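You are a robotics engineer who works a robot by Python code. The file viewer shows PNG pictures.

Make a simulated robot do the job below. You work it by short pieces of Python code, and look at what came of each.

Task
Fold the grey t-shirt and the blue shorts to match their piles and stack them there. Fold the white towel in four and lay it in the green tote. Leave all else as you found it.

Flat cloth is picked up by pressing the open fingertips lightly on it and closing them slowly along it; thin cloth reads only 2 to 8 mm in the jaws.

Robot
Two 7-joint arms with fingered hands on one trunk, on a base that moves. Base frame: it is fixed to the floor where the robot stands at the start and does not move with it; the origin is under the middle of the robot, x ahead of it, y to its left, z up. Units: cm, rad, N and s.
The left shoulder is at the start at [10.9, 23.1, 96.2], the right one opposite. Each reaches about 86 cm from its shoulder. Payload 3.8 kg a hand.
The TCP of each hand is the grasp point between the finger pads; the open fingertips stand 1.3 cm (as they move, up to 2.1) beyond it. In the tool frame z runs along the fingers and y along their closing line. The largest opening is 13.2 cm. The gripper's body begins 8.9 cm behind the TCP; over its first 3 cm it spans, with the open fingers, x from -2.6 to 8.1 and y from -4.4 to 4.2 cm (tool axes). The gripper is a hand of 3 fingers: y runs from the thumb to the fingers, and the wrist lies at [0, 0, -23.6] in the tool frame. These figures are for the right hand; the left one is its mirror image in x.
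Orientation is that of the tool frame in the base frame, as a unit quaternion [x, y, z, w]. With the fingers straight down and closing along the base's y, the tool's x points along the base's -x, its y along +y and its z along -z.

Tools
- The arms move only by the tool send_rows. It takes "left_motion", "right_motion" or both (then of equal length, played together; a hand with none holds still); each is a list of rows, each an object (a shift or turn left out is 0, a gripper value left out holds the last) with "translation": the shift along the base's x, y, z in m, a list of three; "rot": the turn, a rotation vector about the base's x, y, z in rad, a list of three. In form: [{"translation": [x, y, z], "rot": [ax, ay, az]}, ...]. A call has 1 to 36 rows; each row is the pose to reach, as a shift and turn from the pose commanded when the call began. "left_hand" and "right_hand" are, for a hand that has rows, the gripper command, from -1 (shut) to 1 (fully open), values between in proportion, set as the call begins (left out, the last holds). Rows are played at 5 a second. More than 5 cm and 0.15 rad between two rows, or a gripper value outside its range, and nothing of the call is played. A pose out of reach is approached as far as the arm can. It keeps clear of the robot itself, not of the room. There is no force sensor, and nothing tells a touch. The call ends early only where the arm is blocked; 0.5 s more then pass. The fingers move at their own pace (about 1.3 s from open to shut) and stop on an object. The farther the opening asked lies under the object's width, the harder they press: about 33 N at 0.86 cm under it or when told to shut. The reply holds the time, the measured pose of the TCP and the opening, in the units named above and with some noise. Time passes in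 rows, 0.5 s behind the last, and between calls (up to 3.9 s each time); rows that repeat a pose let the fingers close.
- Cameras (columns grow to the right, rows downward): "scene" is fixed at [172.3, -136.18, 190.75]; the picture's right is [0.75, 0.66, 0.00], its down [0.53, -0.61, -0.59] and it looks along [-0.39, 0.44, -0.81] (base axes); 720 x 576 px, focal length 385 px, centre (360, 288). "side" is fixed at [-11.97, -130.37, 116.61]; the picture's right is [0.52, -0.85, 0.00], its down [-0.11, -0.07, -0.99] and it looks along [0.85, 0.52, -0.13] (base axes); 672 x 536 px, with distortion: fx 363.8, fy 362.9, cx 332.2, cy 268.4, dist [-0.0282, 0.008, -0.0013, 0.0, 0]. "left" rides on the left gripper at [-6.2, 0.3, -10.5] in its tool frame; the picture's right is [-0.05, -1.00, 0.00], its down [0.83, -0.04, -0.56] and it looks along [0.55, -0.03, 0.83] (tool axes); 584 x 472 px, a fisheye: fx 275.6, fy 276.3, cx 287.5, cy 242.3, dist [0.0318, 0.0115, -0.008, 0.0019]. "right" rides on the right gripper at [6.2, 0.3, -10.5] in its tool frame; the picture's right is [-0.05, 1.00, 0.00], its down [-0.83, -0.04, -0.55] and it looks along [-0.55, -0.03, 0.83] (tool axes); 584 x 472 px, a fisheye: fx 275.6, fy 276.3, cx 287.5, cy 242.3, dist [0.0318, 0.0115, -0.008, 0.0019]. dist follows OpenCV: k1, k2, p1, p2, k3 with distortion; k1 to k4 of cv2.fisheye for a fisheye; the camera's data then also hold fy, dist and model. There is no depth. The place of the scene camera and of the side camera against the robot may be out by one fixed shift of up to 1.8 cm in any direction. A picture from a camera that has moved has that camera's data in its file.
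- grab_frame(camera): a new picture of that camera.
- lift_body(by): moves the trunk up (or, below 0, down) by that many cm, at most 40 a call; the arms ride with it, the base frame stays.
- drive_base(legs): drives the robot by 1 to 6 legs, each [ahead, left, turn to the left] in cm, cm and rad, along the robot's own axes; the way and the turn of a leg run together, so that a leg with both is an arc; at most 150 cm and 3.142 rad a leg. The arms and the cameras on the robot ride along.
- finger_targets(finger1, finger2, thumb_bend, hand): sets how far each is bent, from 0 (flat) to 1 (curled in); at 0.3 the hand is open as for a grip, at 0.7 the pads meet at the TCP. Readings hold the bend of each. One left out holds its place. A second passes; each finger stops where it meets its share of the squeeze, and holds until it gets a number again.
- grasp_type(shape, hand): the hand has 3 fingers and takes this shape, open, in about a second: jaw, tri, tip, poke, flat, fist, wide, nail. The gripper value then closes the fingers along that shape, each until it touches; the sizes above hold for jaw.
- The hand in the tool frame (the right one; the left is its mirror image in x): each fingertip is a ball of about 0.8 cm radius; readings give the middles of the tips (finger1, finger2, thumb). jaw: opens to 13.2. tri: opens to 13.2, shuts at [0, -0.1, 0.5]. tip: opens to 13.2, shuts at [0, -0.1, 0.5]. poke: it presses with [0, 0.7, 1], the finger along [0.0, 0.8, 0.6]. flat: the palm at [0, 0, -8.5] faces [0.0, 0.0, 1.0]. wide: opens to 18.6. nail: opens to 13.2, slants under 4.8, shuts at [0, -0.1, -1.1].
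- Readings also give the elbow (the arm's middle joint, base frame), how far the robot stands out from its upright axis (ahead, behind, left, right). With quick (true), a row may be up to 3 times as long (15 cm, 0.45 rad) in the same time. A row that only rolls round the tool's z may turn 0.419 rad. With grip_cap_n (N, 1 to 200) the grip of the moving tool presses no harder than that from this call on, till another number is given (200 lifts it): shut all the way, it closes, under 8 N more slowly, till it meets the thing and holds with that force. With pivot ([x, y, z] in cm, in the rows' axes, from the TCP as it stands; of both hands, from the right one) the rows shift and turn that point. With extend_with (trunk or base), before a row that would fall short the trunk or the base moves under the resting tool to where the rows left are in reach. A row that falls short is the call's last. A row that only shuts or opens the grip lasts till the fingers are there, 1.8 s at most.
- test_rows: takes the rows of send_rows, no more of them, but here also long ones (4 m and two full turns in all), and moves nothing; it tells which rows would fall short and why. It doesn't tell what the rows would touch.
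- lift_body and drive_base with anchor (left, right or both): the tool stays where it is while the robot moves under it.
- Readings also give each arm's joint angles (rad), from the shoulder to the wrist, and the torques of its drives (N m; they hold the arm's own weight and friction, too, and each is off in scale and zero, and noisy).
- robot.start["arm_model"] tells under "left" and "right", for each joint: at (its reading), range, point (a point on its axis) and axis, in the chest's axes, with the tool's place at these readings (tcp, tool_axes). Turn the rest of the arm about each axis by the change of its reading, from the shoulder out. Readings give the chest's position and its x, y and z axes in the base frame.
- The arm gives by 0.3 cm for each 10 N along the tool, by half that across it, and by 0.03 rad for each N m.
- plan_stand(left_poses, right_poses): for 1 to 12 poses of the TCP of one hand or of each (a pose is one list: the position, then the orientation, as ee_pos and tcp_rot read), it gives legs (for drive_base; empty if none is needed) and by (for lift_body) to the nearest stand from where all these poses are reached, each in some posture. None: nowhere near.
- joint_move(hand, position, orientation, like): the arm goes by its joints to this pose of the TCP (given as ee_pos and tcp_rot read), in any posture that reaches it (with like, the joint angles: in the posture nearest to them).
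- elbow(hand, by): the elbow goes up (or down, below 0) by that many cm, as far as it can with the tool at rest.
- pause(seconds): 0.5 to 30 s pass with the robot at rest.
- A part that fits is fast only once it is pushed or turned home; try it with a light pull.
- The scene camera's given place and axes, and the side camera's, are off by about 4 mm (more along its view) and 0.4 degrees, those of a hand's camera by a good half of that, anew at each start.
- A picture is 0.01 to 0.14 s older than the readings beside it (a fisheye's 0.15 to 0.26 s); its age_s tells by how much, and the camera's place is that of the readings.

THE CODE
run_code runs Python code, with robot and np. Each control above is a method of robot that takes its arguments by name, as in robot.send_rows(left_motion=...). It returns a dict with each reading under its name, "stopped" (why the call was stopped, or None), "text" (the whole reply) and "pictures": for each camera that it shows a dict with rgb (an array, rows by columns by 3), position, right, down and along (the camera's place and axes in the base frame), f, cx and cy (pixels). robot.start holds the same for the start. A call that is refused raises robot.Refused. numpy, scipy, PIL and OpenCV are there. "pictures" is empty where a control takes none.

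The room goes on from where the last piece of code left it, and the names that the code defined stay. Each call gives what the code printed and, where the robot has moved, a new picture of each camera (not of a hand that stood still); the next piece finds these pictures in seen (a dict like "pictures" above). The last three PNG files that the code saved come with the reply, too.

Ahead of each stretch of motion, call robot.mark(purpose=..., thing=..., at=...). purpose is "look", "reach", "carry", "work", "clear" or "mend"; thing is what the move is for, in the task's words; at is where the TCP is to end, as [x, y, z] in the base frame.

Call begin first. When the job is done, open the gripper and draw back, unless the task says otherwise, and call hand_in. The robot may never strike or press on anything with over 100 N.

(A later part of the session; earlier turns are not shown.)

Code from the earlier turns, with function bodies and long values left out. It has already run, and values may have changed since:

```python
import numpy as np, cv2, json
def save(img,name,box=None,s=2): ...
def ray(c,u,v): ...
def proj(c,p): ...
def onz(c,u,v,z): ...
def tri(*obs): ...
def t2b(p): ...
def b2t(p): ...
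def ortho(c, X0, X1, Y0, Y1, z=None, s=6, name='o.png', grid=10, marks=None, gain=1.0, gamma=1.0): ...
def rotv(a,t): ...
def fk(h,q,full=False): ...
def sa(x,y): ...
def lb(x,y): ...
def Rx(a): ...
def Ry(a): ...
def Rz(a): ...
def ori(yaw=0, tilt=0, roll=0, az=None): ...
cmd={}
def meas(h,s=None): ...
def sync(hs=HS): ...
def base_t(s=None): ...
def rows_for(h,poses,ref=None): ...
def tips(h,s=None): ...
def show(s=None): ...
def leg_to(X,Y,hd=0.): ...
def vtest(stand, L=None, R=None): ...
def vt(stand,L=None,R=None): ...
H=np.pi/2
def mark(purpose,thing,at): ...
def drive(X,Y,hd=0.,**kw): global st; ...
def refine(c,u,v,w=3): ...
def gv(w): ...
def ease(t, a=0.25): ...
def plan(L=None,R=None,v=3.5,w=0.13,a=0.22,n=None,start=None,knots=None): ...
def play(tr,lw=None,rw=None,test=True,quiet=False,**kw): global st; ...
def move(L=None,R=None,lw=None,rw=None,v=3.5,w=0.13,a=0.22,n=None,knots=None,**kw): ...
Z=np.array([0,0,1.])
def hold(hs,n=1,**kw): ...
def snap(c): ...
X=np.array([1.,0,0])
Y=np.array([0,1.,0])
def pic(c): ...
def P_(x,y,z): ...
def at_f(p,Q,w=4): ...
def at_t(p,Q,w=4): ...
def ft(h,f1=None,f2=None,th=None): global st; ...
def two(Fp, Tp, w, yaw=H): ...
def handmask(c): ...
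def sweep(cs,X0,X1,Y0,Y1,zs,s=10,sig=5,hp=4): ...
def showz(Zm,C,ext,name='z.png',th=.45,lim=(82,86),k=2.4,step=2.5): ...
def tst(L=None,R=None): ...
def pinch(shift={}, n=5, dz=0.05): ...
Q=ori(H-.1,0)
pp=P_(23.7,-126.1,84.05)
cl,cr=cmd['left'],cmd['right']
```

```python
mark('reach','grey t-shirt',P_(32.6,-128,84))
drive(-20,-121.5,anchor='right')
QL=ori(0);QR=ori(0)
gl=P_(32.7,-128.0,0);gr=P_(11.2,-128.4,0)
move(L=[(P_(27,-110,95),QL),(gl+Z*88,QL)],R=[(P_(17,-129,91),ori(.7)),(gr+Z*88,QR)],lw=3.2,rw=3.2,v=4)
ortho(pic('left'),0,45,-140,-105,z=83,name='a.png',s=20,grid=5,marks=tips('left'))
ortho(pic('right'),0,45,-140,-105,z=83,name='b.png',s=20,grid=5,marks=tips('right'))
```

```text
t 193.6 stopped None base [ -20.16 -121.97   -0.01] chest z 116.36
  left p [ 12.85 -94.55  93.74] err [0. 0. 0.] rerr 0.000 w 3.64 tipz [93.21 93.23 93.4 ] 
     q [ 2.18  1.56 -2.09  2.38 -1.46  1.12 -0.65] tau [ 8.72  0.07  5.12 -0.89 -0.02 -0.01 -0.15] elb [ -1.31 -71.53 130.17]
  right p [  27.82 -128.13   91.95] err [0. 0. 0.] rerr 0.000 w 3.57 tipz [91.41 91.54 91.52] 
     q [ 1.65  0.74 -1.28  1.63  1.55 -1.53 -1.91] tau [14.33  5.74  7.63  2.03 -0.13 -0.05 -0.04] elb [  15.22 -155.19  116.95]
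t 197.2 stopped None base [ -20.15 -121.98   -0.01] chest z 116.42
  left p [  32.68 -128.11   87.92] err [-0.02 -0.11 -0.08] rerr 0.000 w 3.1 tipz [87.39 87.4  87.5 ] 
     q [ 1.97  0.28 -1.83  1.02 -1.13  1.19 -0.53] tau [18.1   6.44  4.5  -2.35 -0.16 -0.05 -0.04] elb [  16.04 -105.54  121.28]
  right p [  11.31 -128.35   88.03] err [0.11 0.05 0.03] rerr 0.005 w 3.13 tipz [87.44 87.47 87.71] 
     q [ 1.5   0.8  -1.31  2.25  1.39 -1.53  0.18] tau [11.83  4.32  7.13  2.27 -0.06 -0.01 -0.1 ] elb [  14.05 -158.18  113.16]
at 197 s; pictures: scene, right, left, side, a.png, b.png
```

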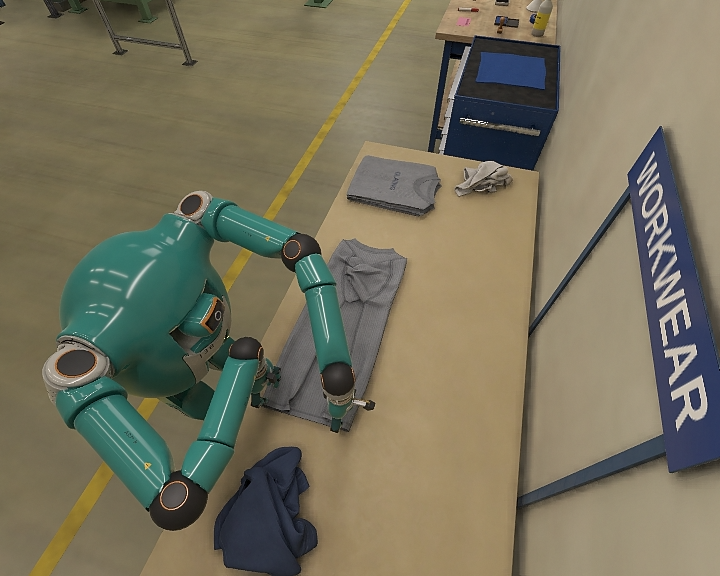

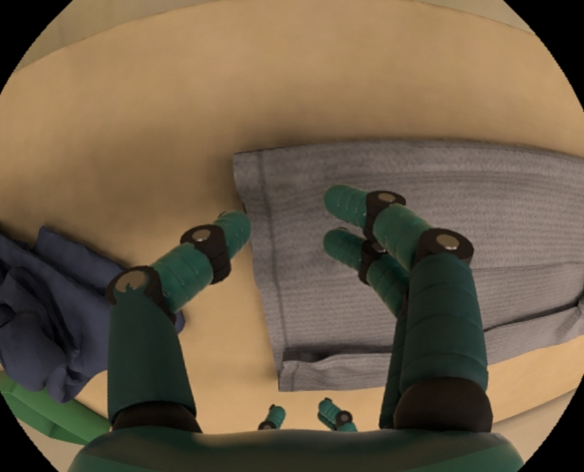

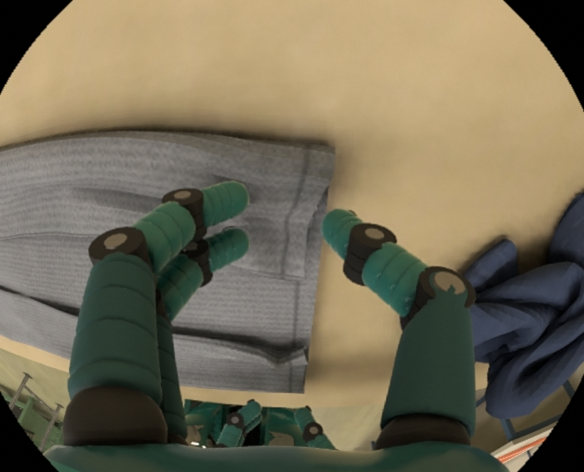

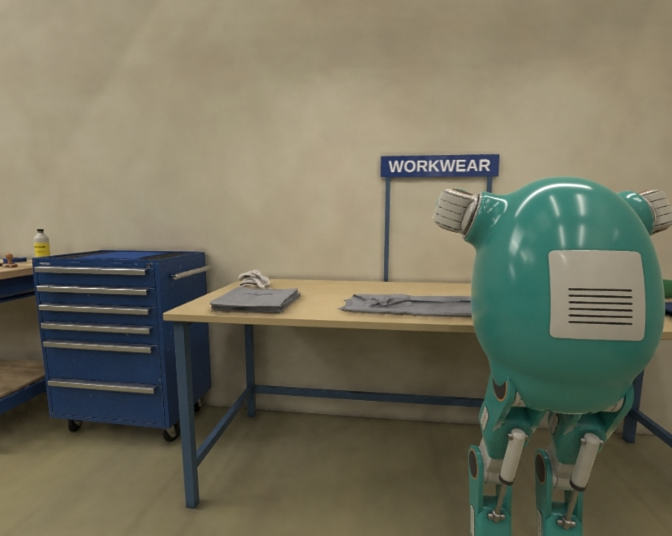

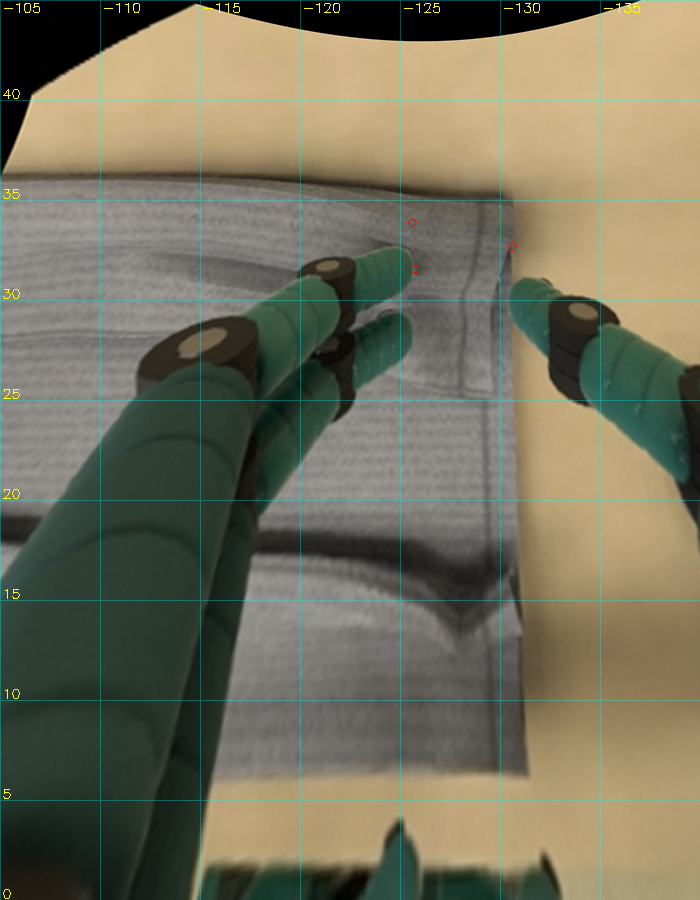

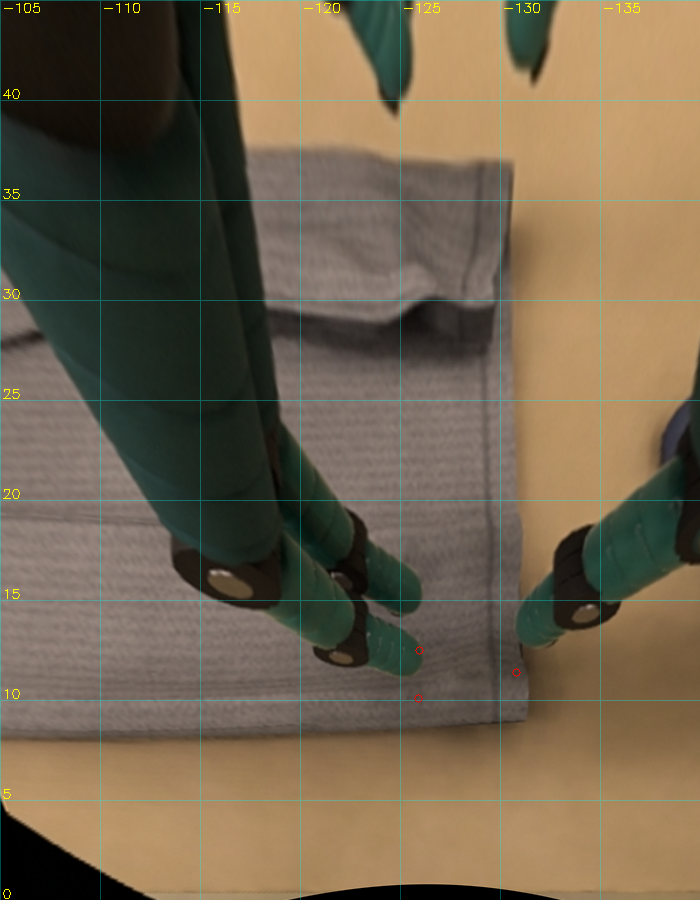

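```python
gl=P_(32.7,-127.0,83.55);gr=P_(11.4,-127.8,83.5)
move(L=[(gl+Z*.7,QL),(gl,QL)],R=[(gr+Z*.7,QR),(gr,QR)],lw=3.7,rw=3.7,knots=[3,1.5])
mark('work','grey t-shirt',gl)
pinch({'left':Y*1.0,'right':Y*1.0},n=5)
```

```text
t 198.8 stopped None base [ -20.15 -121.98   -0.01] chest z 116.48
  left p [  32.79 -127.08   83.82] err [ 0.09 -0.08  0.27] rerr 0.005 w 3.67 tipz [83.31 83.29 83.44] 
     q [ 1.9   0.27 -1.85  1.02 -1.17  1.13 -0.54] tau [15.37  5.24  3.22 -1.44  0.02  0.11 -0.08] elb [  16.48 -104.68  118.97]
  right p [  11.38 -127.75   83.77] err [-0.02  0.05  0.27] rerr 0.007 w 3.67 tipz [83.29 83.24 83.36] 
     q [ 1.44  0.75 -1.38  2.19  1.28 -1.49  0.17] tau [ 9.08  3.54  4.75  2.58 -0.02  0.07 -0.04] elb [  13.14 -157.52  110.84]
[0.64, 1.07]
t 201.1 stopped None base [ -20.15 -121.98   -0.01] chest z 116.47
  left p [  32.72 -125.96   83.95] err [0.02 0.04 0.35] rerr 0.005 w 0.01 tipz [83.2  83.17 83.47] 
     q [ 1.9   0.3  -1.86  1.05 -1.18  1.12 -0.53] tau [14.46  3.83  3.56 -1.43  0.13 -0.44 -0.14] elb [  16.46 -103.75  119.1 ]
  right p [  11.42 -126.78   83.8 ] err [0.02 0.02 0.25] rerr 0.010 w 0.47 tipz [83.2 83.2 83.4] 
     q [ 1.45  0.72 -1.37  2.17  1.28 -1.49  0.18] tau [ 8.72  4.75  4.35  1.99  0.06 -0.44 -0.06] elb [  13.94 -156.67  110.51]
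at 201 s; pictures: scene, right, left, side
```

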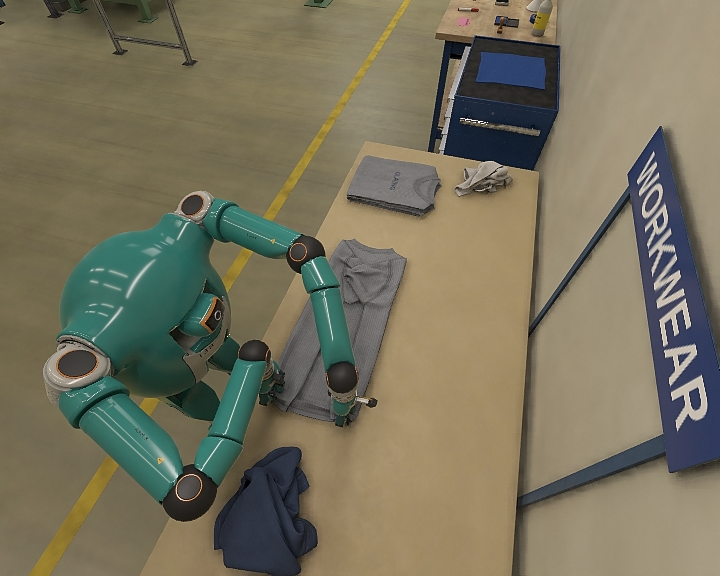

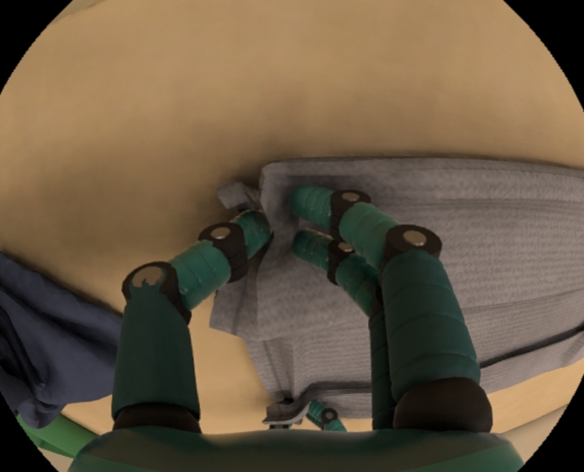

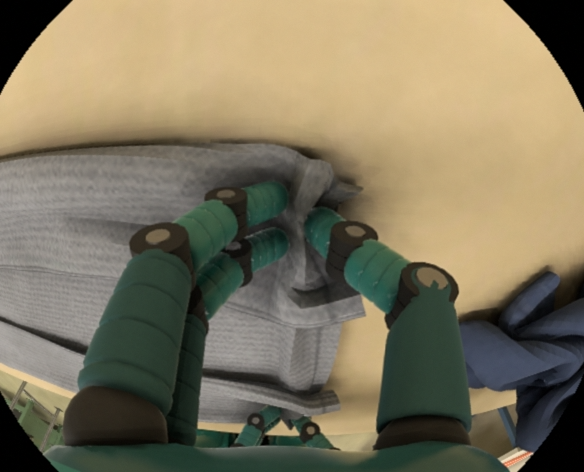

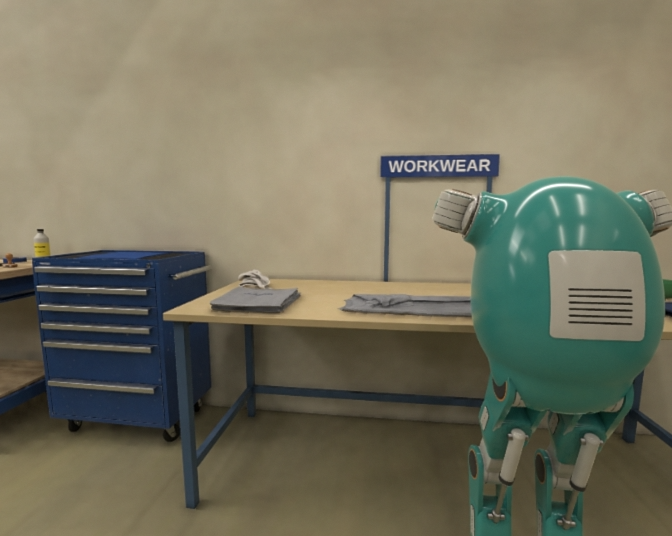

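```python
aL=(P_(33.3,-99,110),ori(0,.4,az=0)); aR=(P_(11.9,-99.3,110),ori(0,.15,az=H))
for by in (-110,-100,-88,-84):
    print(by,vt((-20,by,0),L=[aL],R=[aR]))
print(vt((-20,-86,0),L=[aL,(P_(33.5,-84,103),ori(0,.25,az=0)),(P_(33.5,-73,87),ori(0,.2,az=-H))],R=[aR,(P_(12.5,-84,103),ori(0)),(P_(12.7,-73,87),ori(0,.2,az=-H))]))
mark('work','grey t-shirt',aL[0])
move(L=[(P_(32.8,-123,91),ori(0,.1,az=0)),(P_(33,-113,103),ori(0,.3,az=0)),aL],R=[(P_(11.5,-123.7,91),ori(0)),(P_(11.7,-113.5,103),ori(0,.08,az=H)),aR],v=3)
```

```text
-110 every row is in reach
-100 every row is in reach
-88 every row is in reach
-84 every row is in reach
every row is in reach
t 205.6 stopped None base [ -20.15 -121.98   -0.01] chest z 116.4
  left p [ 33.18 -99.05 110.18] err [-0.12 -0.05  0.18] rerr 0.010 w 0.06 tipz [110.09 109.22 109.78] 
     q [ 2.4   1.3  -1.96  1.86 -1.37  1.15 -0.61] tau [12.52 -0.37  6.09 -3.67 -0.61 -0.31 -0.06] elb [  3.15 -78.12 136.18]
  right p [ 11.85 -99.45 110.  ] err [-0.05 -0.15  0.  ] rerr 0.006 w 0.41 tipz [109.65 109.68 109.58] 
     q [ 2.1   0.1  -1.02  1.32  1.71 -1.67  0.13] tau [11.95  6.62  7.52  0.37  0.    0.34 -0.03] elb [  13.07 -131.57  125.74]
at 206 s; pictures: scene, right, left, side
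```

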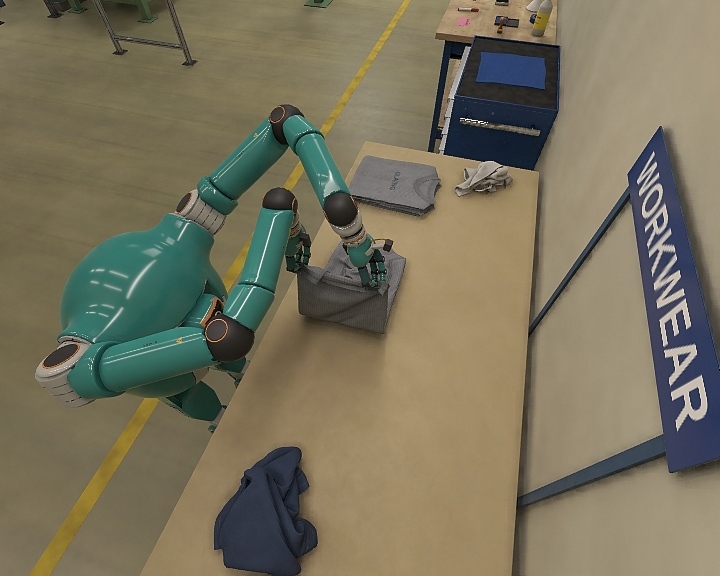

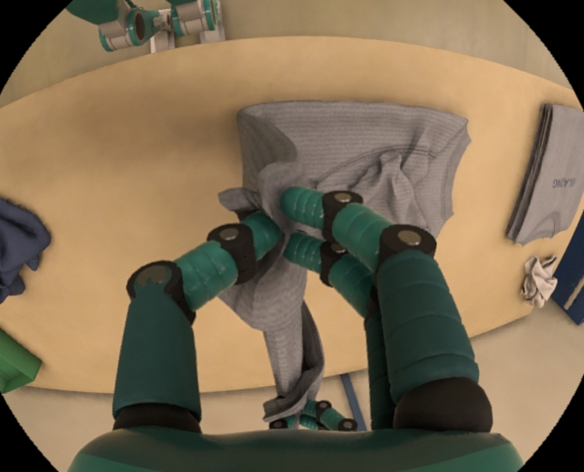

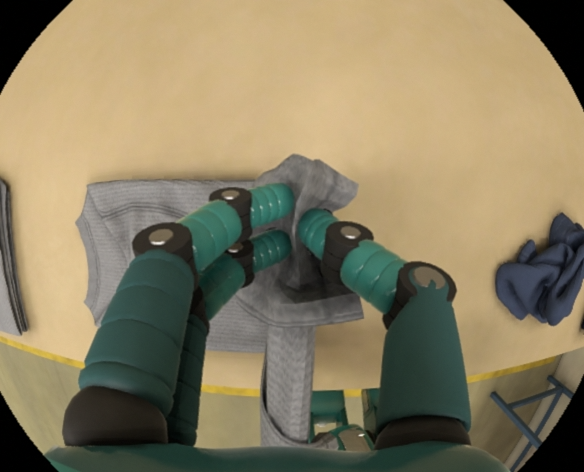

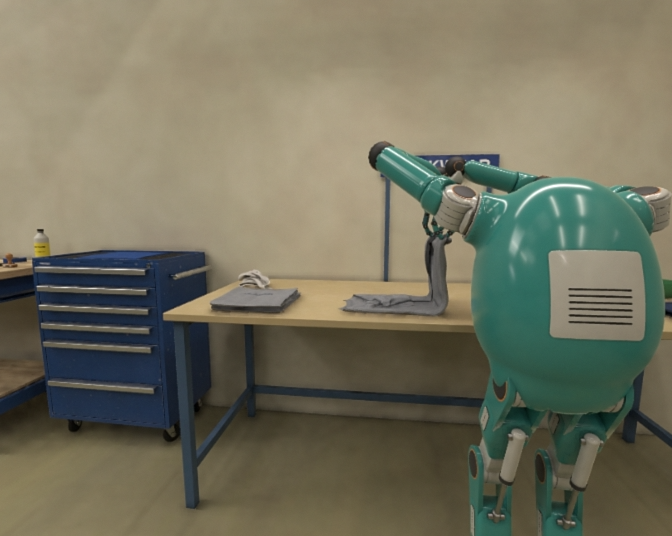

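```python
drive(-20,-90,anchor='both')
ortho(pic('scene'),-5,60,-130,-50,z=83.1,name='a.png',s=12,grid=5)
move(L=[(P_(33.6,-86,105),ori(0,.25,az=0)),(P_(33.8,-77.5,96),ori(0,.1,az=0)),(P_(33.8,-74,89),ori(0,.1,az=-H))],R=[(P_(12.4,-86,105),ori(0)),(P_(12.7,-77,96),ori(0)),(P_(12.8,-73.3,89),ori(0,.1,az=-H))],v=2.5)
ortho(pic('scene'),-5,50,-115,-50,z=83.8,name='b.png',s=14,grid=5)
```

```text
t 213.3 stopped None base [-20.2  -90.36   0.01] chest z 116.55
  left p [ 33.25 -99.84 110.07] err [0. 0. 0.] rerr 0.000 w 0.06 tipz [109.99 109.1  109.67] 
     q [ 2.4   0.4  -1.79  1.28 -1.22  1.22 -0.29] tau [15.44  7.86  4.27 -4.55 -0.69 -0.15 -0.05] elb [ 10.71 -73.45 136.19]
  right p [  11.84 -100.13  109.98] err [0. 0. 0.] rerr 0.000 w 0.43 tipz [109.64 109.65 109.56] 
     q [ 1.66  1.01 -0.74  2.21  1.96 -1.78  0.08] tau [11.07  4.97  6.74 -0.31  0.14  0.19 -0.12] elb [  11.5  -131.17  121.93]
t 217.7 stopped None base [-20.19 -90.35   0.01] chest z 116.51
  left p [ 33.84 -73.77  89.1 ] err [0.04 0.23 0.1 ] rerr 0.007 w 0.06 tipz [88.49 88.5  88.84] 
     q [ 1.91  0.92 -1.9   1.48 -1.16  1.03 -0.79] tau [16.47  4.19  5.99 -2.15  0.03 -0.01 -0.08] elb [ 13.24 -53.76 124.91]
  right p [ 12.95 -73.27  89.12] err [0.15 0.03 0.12] rerr 0.007 w 0.43 tipz [88.66 88.69 88.97] 
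     q [ 1.81  0.04 -1.37  1.38  1.53 -1.57  0.14] tau [12.58  5.03  7.83  2.31 -0.12 -0.03 -0.02] elb [  14.35 -100.82  115.41]
at 218 s; pictures: scene, right, left, side, a.png, b.png
```

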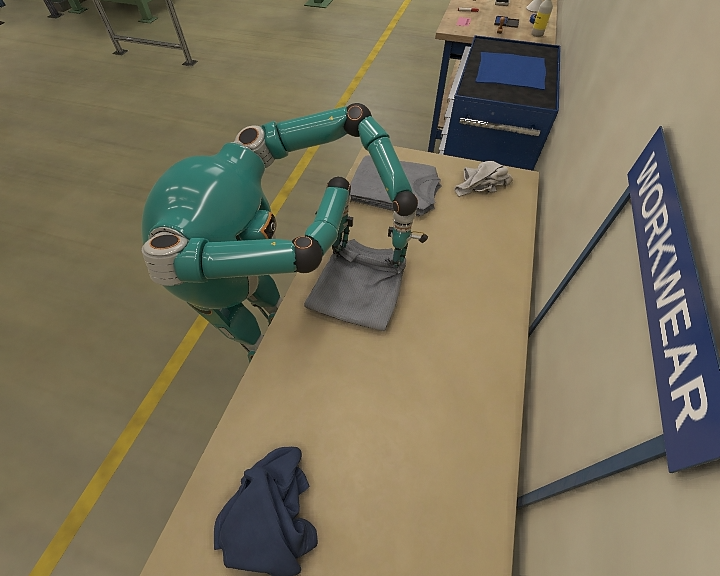

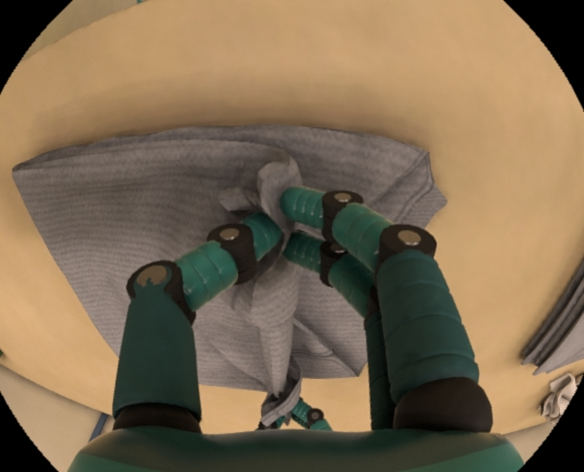

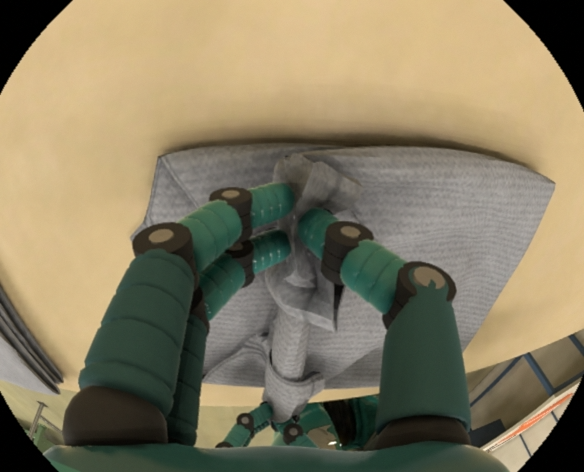

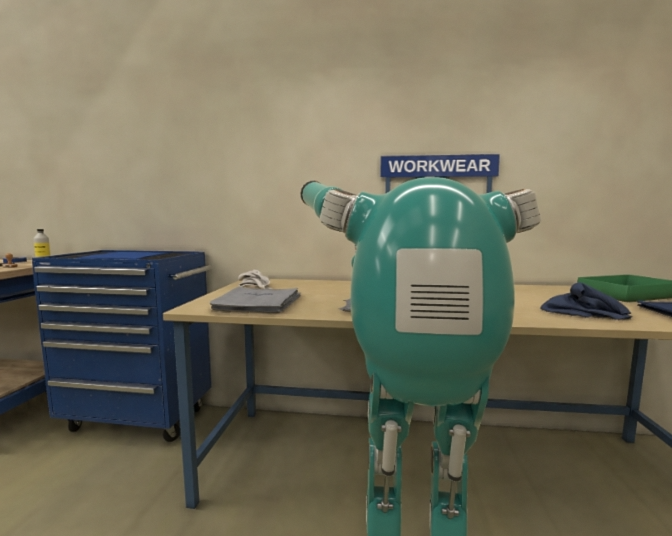

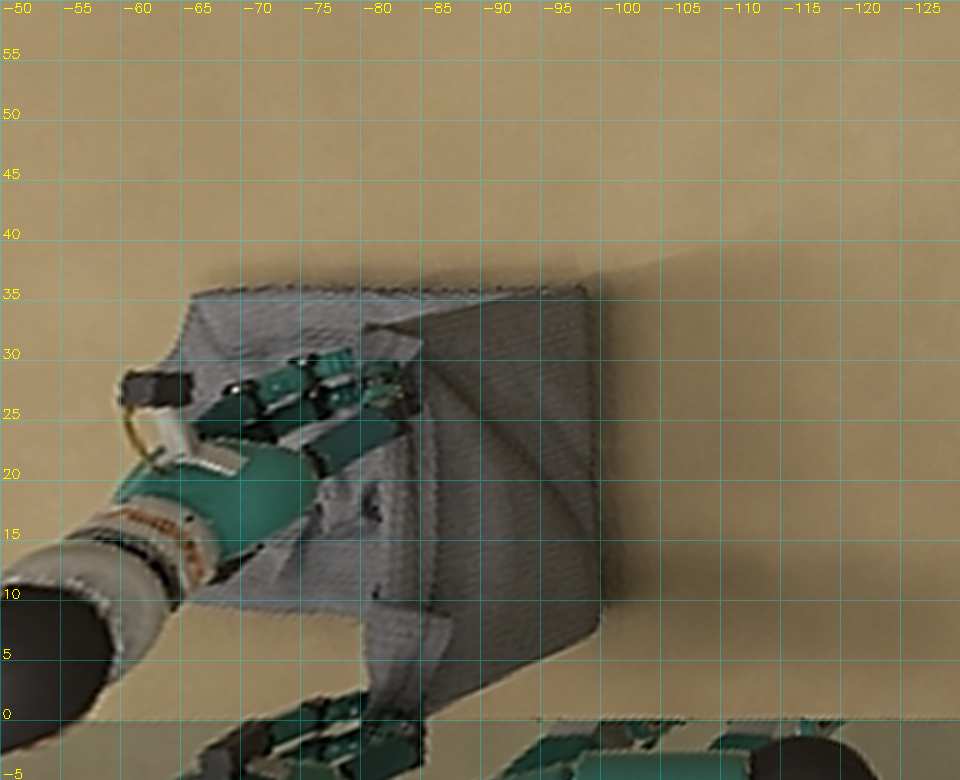

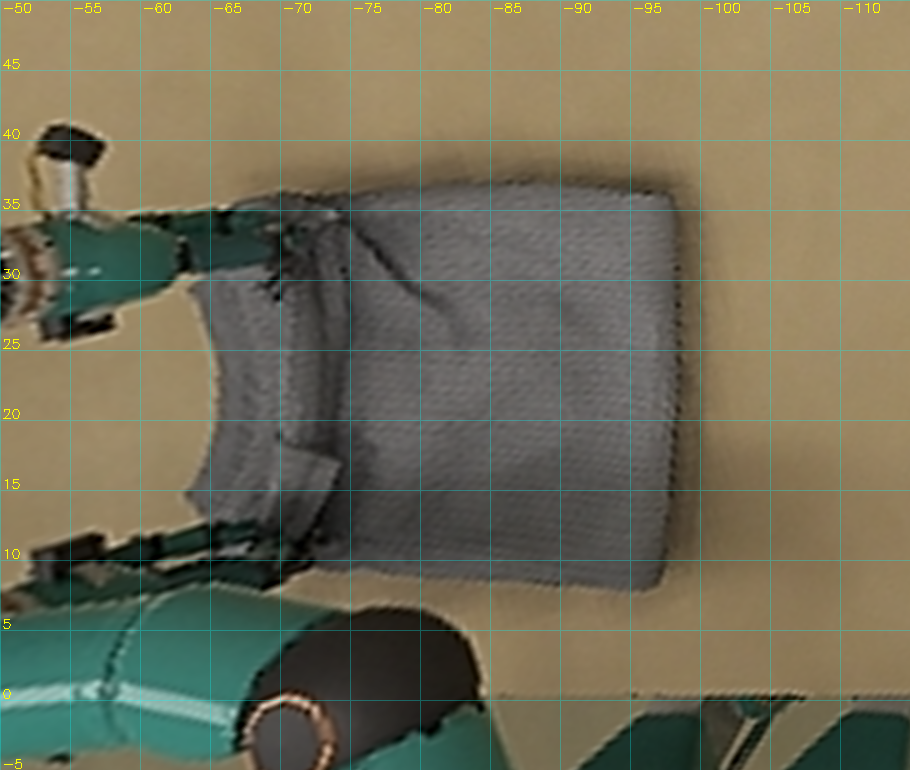

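```python
QL=ori(0,.2,az=-H)
move(L=[(P_(33.6,-72.9,86.4),QL)],R=[(P_(12.8,-72.3,86.2),QL)],v=1.5,quiet=True)
mark('clear','grey t-shirt',P_(33.6,-72,90))
move(L=[(P_(33.6,-71.7,86.7),QL),(P_(33.6,-72,91),ori(0,.1,az=-H))],R=[(P_(12.8,-71.1,86.5),QL),(P_(12.8,-71.5,91),ori(0,.1,az=-H))],lw=4,rw=4,n=7,knots=[1,1])
ortho(pic('scene'),-5,50,-115,-50,z=83.8,name='b.png',s=14,grid=5)
```

```text
t 220.9 stopped None base [-20.19 -90.35   0.01] chest z 116.52
  left p [ 33.7  -72.01  90.83] err [ 0.1  -0.01 -0.17] rerr 0.003 w 4.03 tipz [90.06 90.14 90.71] 
     q [ 1.92  0.98 -1.87  1.49 -1.16  1.08 -0.82] tau [16.26  4.44  5.8  -2.24  0.08 -0.02 -0.13] elb [ 12.13 -52.09 125.39]
  right p [ 12.8  -71.32  90.93] err [ 0.    0.18 -0.07] rerr 0.002 w 4.12 tipz [90.2  90.18 90.85] 
     q [ 1.85 -0.01 -1.34  1.3   1.56 -1.6   0.12] tau [12.52  5.17  7.35  1.29 -0.16 -0.17 -0.01] elb [ 13.14 -98.74 116.76]
at 221 s; pictures: scene, right, left, side, b.png
```

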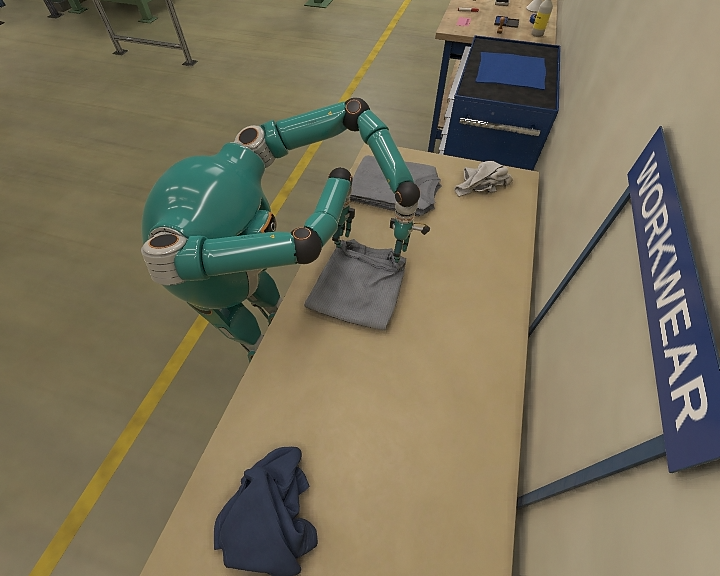

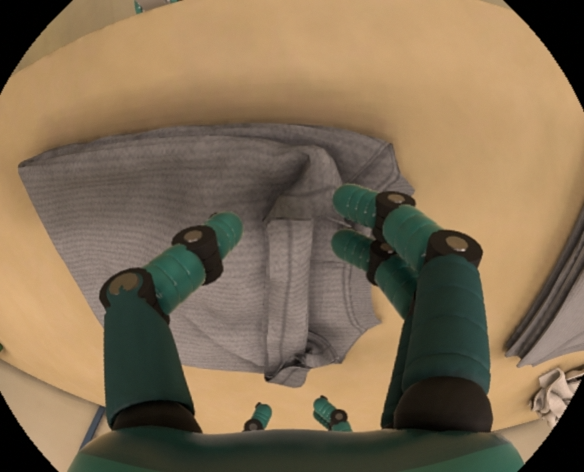

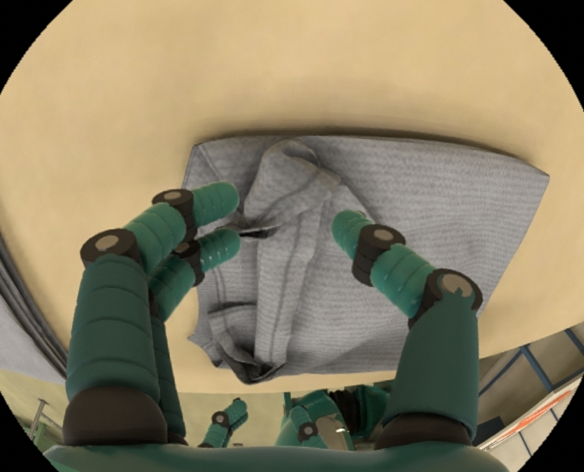

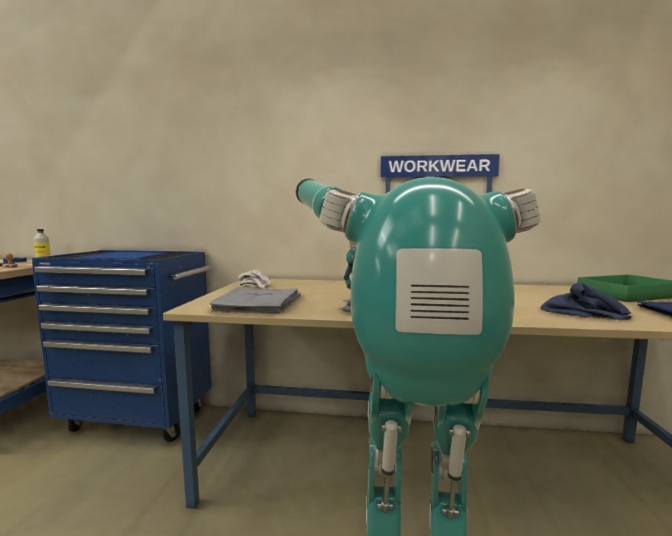

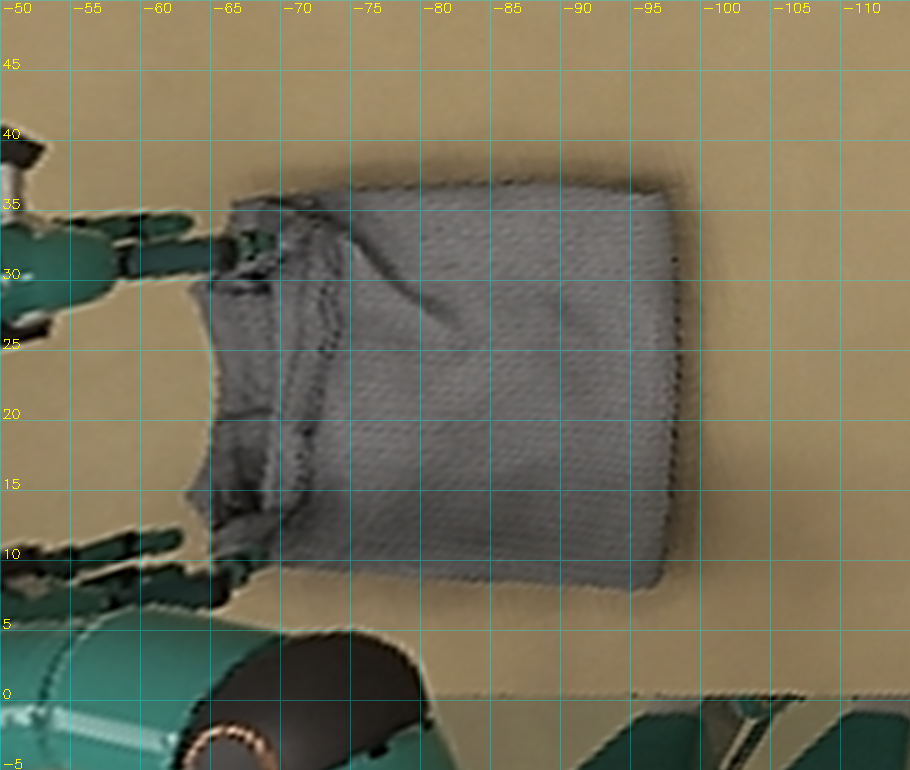

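```python
Lc,Rc,Sc=seen['left'],seen['right'],seen['scene']
ortho(Lc,5,42,-100,-58,z=85,name='a.png',s=22,grid=5)
ortho(Rc,5,42,-100,-58,z=85,name='b.png',s=22,grid=5)
ortho(Sc,5,42,-100,-58,z=85,name='c.png',s=22,grid=5)
```

```text
at 221 s; pictures: a.png, b.png, c.png
```

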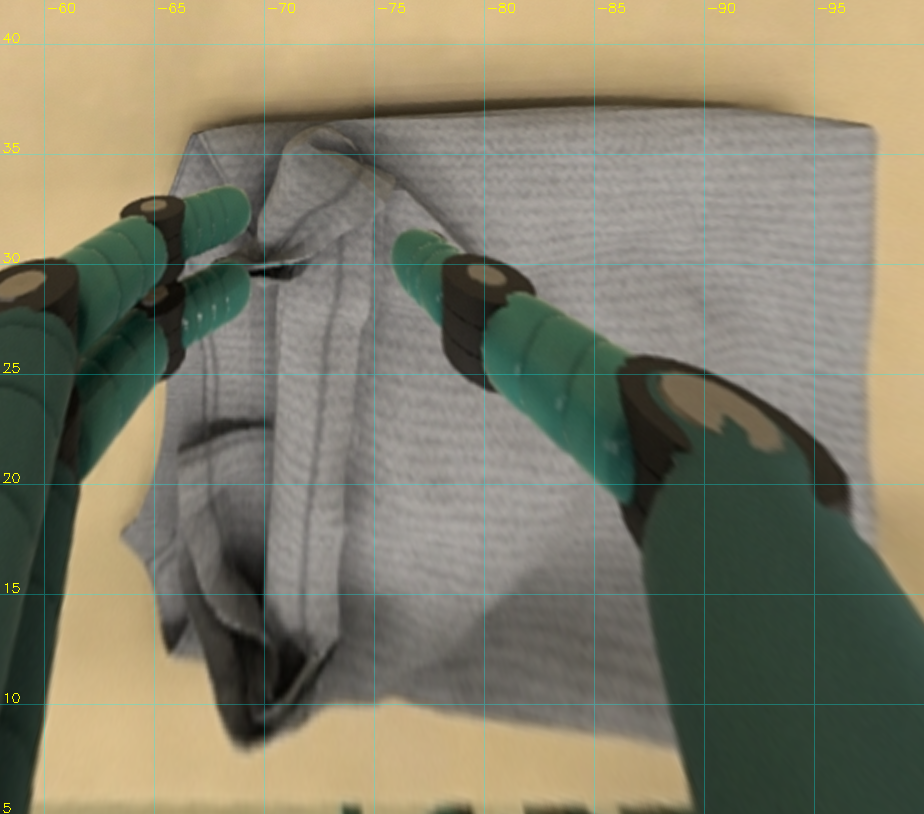

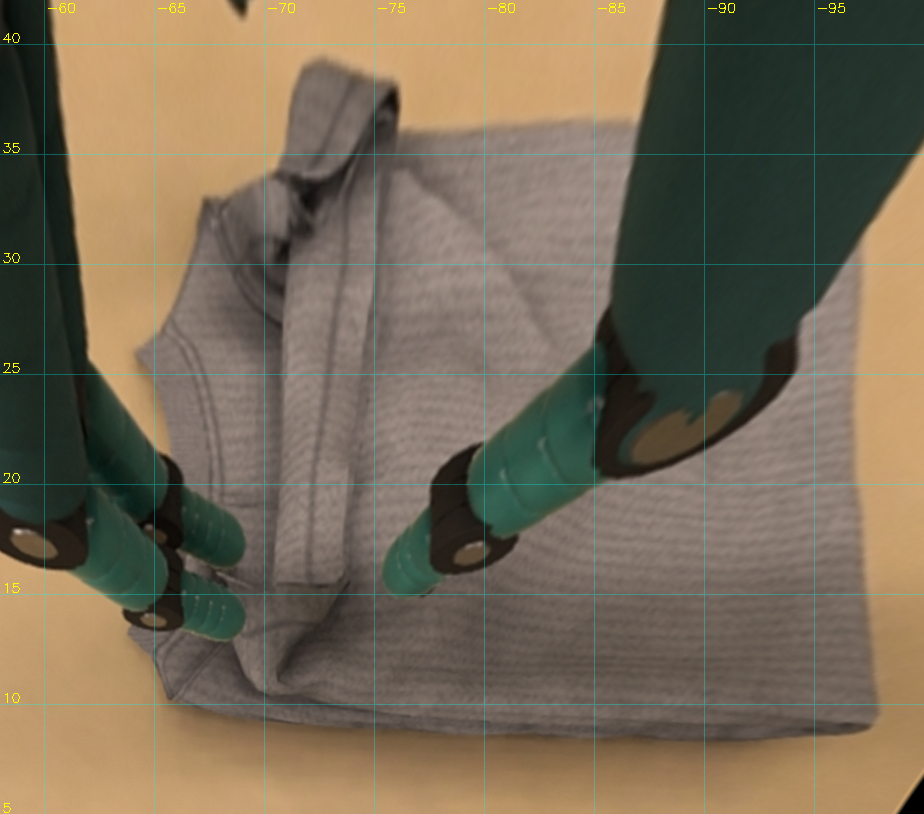

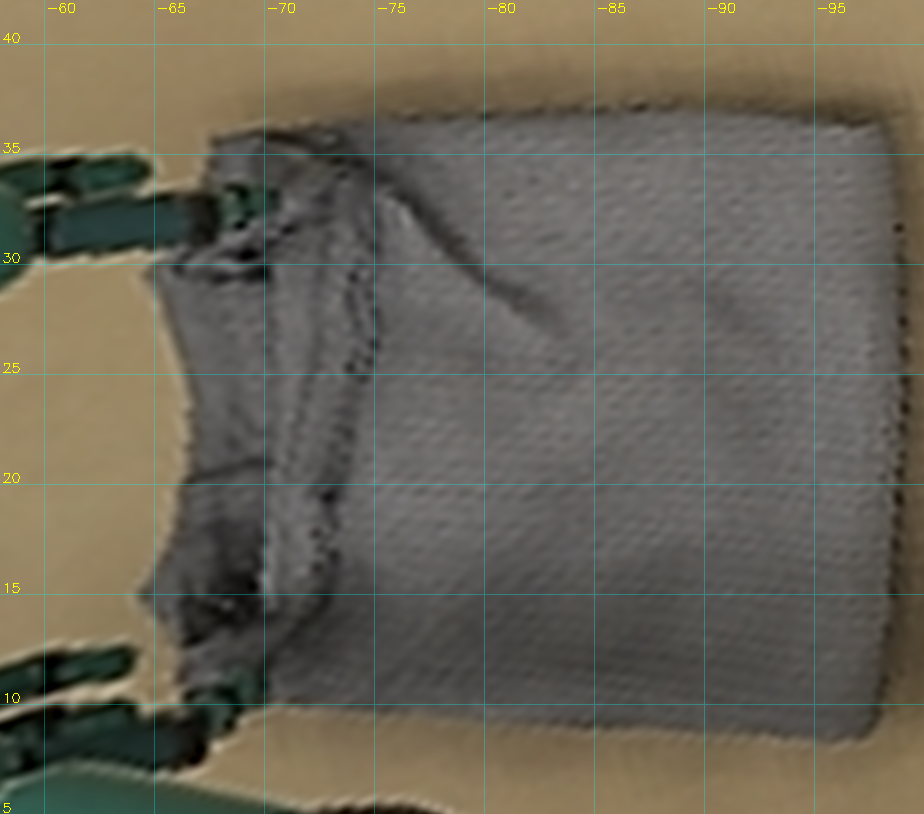

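```python
Q=ori(0,.3,az=H)
def path(x,y0): return [at_t(P_(x,y0-.5,88),Q,6),at_t(P_(x,y0,85.7),Q,6),at_t(P_(x,y0+4.5,85.9),Q,6),at_t(P_(x,y0+8.7,85.3),Q,6),at_t(P_(x,y0+9.2,90),Q,6)]
mark('work','grey t-shirt',P_(33,-65,90))
move(L=path(33.0,-77.6),R=path(14.2,-76.2),lw=6,rw=6,v=1.6,knots=[3.5,1.8,3,3,2.5],a=.12)
ortho(pic('scene'),-5,50,-115,-50,z=84.3,name='b.png',s=14,grid=5)
```

```text
t 224.9 stopped None base [-20.19 -90.35   0.01] chest z 116.63
  left p [ 33.04 -64.55  91.54] err [ 0.04  0.25 -0.02] rerr 0.002 w 5.97 tipz [92.21 92.23 89.98] 
     q [ 2.05  0.9  -2.08  1.52 -1.32  1.25 -0.69] tau [16.72  3.57  4.69 -2.71 -0.14  0.24 -0.1 ] elb [ 12.46 -55.   128.46]
  right p [ 14.38 -63.43  91.67] err [ 0.18 -0.03  0.11] rerr 0.005 w 5.99 tipz [92.33 92.29 90.16] 
     q [ 1.75  0.   -1.24  1.31  1.4  -1.29  0.08] tau [12.82  3.15  7.68  2.23 -0.13  0.27 -0.1 ] elb [  13.65 -100.46  113.96]
at 225 s; pictures: scene, right, left, side, b.png
```

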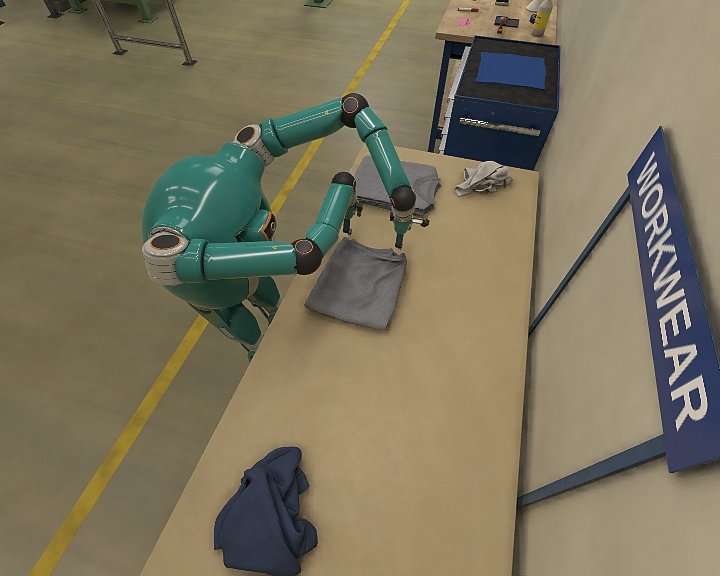

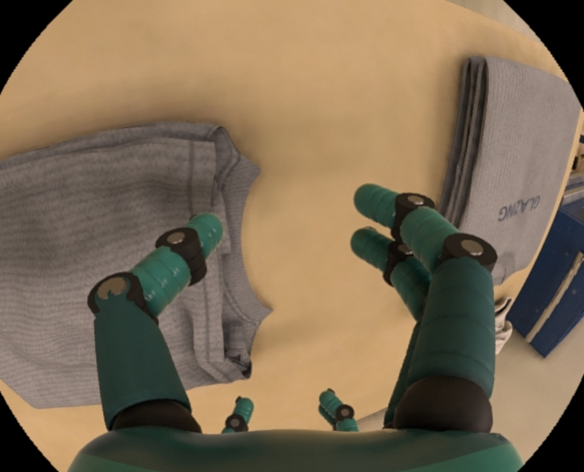

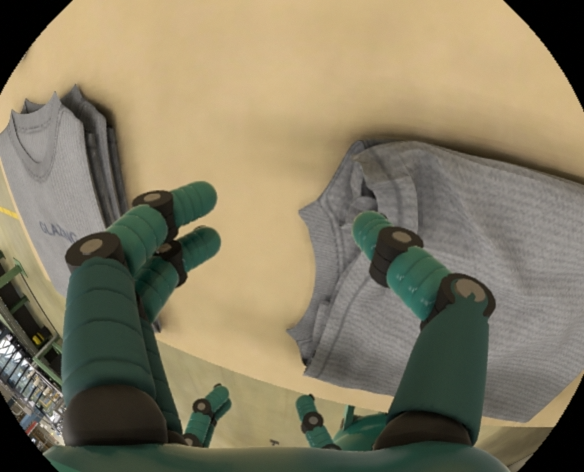

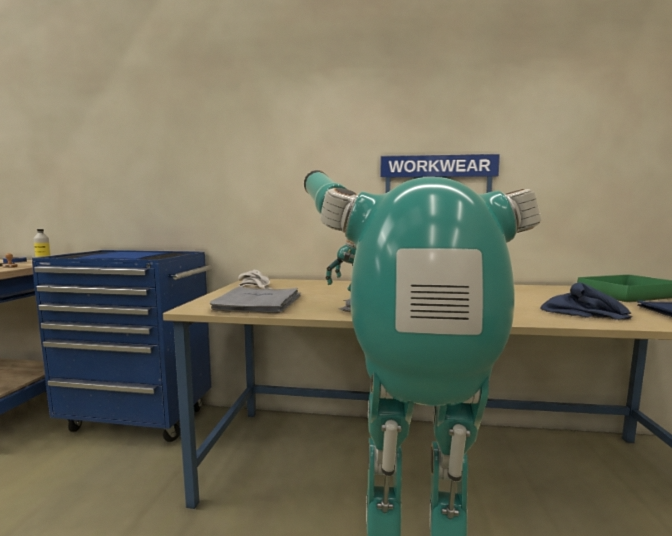

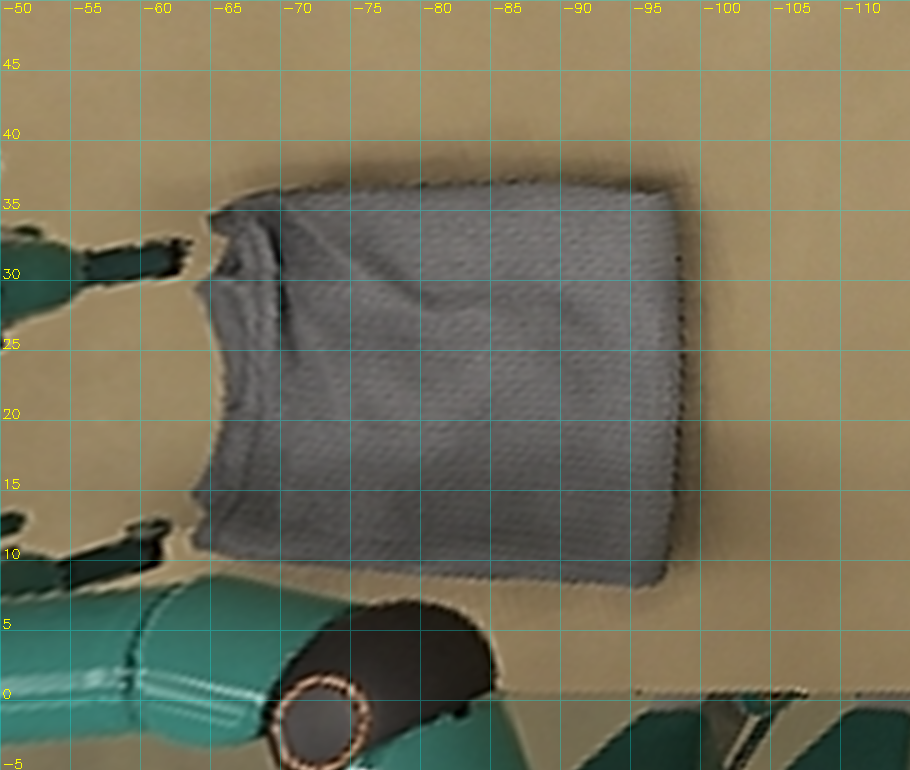

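```python
def pair(c,psi,tl,half=10.6):
    # c: middle between the hands; psi: turn about z (0: left hand far, H: left hand left); tl: lean towards the thumb side
    d=np.array([np.cos(psi),np.sin(psi),0])*half; Q=ori(psi,tl,az=psi-H); c=np.array(c,float)
    return (c+d,Q),(c-d,Q)
def pairs(lst,half=10.6):
    ps=[pair(*a,half=half) for a in lst]; return dict(L=[p[0] for p in ps],R=[p[1] for p in ps])
lift=[((22.4,-95.8,84.2),0,-.14),((22.4,-93,92),0,0),((22.4,-89,102),.1,.2),((22,-86,113),.45,.5),((23,-87,122.5),.95,.75),((26,-90,124),H,.85)]
print(tst(**pairs(lift)))
lay=[((12,-29.2,124),H,.85),((41,-29.2,122),H,1.05),((41,-29.2,118),H,1.05),((30,-29.2,113),H,.95),((16,-29.2,100),H,.85),((7,-29.2,89),H,.8)]
for bx in (-33,-35): print(bx,vt((bx,-29.2,0),**pairs(lay)))
Q=ori(0,.15,az=H)
pl=at_t(P_(33,-100.0,83.1),Q,4.8);pr=at_t(P_(11.8,-99.4,83.1),Q,4.8)
mark('reach','grey t-shirt',pl[0])
move(L=[(P_(33,-85,92.5),Q),(pl[0]+Z*4,Q)],R=[(P_(12.5,-85,92.5),Q),(pr[0]+Z*4,Q)],lw=4.8,rw=4.8,v=4)
ortho(pic('left'),0,45,-110,-80,z=83.8,name='a.png',s=20,grid=5,marks=tips('left'))
ortho(pic('right'),0,45,-110,-80,z=83.8,name='b.png',s=20,grid=5,marks=tips('right'))
```

```text
every row is in reach
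-33 every row is in reach
-35 every row is in reach
t 227.6 stopped None base [-20.19 -90.35   0.01] chest z 116.6
  left p [ 32.96 -96.73  87.96] err [-0.04  0.07 -0.06] rerr 0.002 w 4.84 tipz [87.96 87.93 87.1 ] 
     q [ 1.97  0.12 -1.85  0.8  -1.14  1.36 -0.58] tau [17.99  6.57  3.63 -2.91 -0.19  0.07 -0.09] elb [ 14.64 -78.57 119.81]
  right p [ 11.93 -96.03  87.99] err [ 0.13  0.17 -0.03] rerr 0.005 w 4.66 tipz [87.87 87.97 87.06] 
     q [ 1.46  0.89 -1.3   2.27  1.37 -1.37  0.13] tau [11.47  3.82  6.84  2.02 -0.08  0.    0.  ] elb [  12.88 -129.72  113.42]
at 228 s; pictures: scene, right, left, side, a.png, b.png
```

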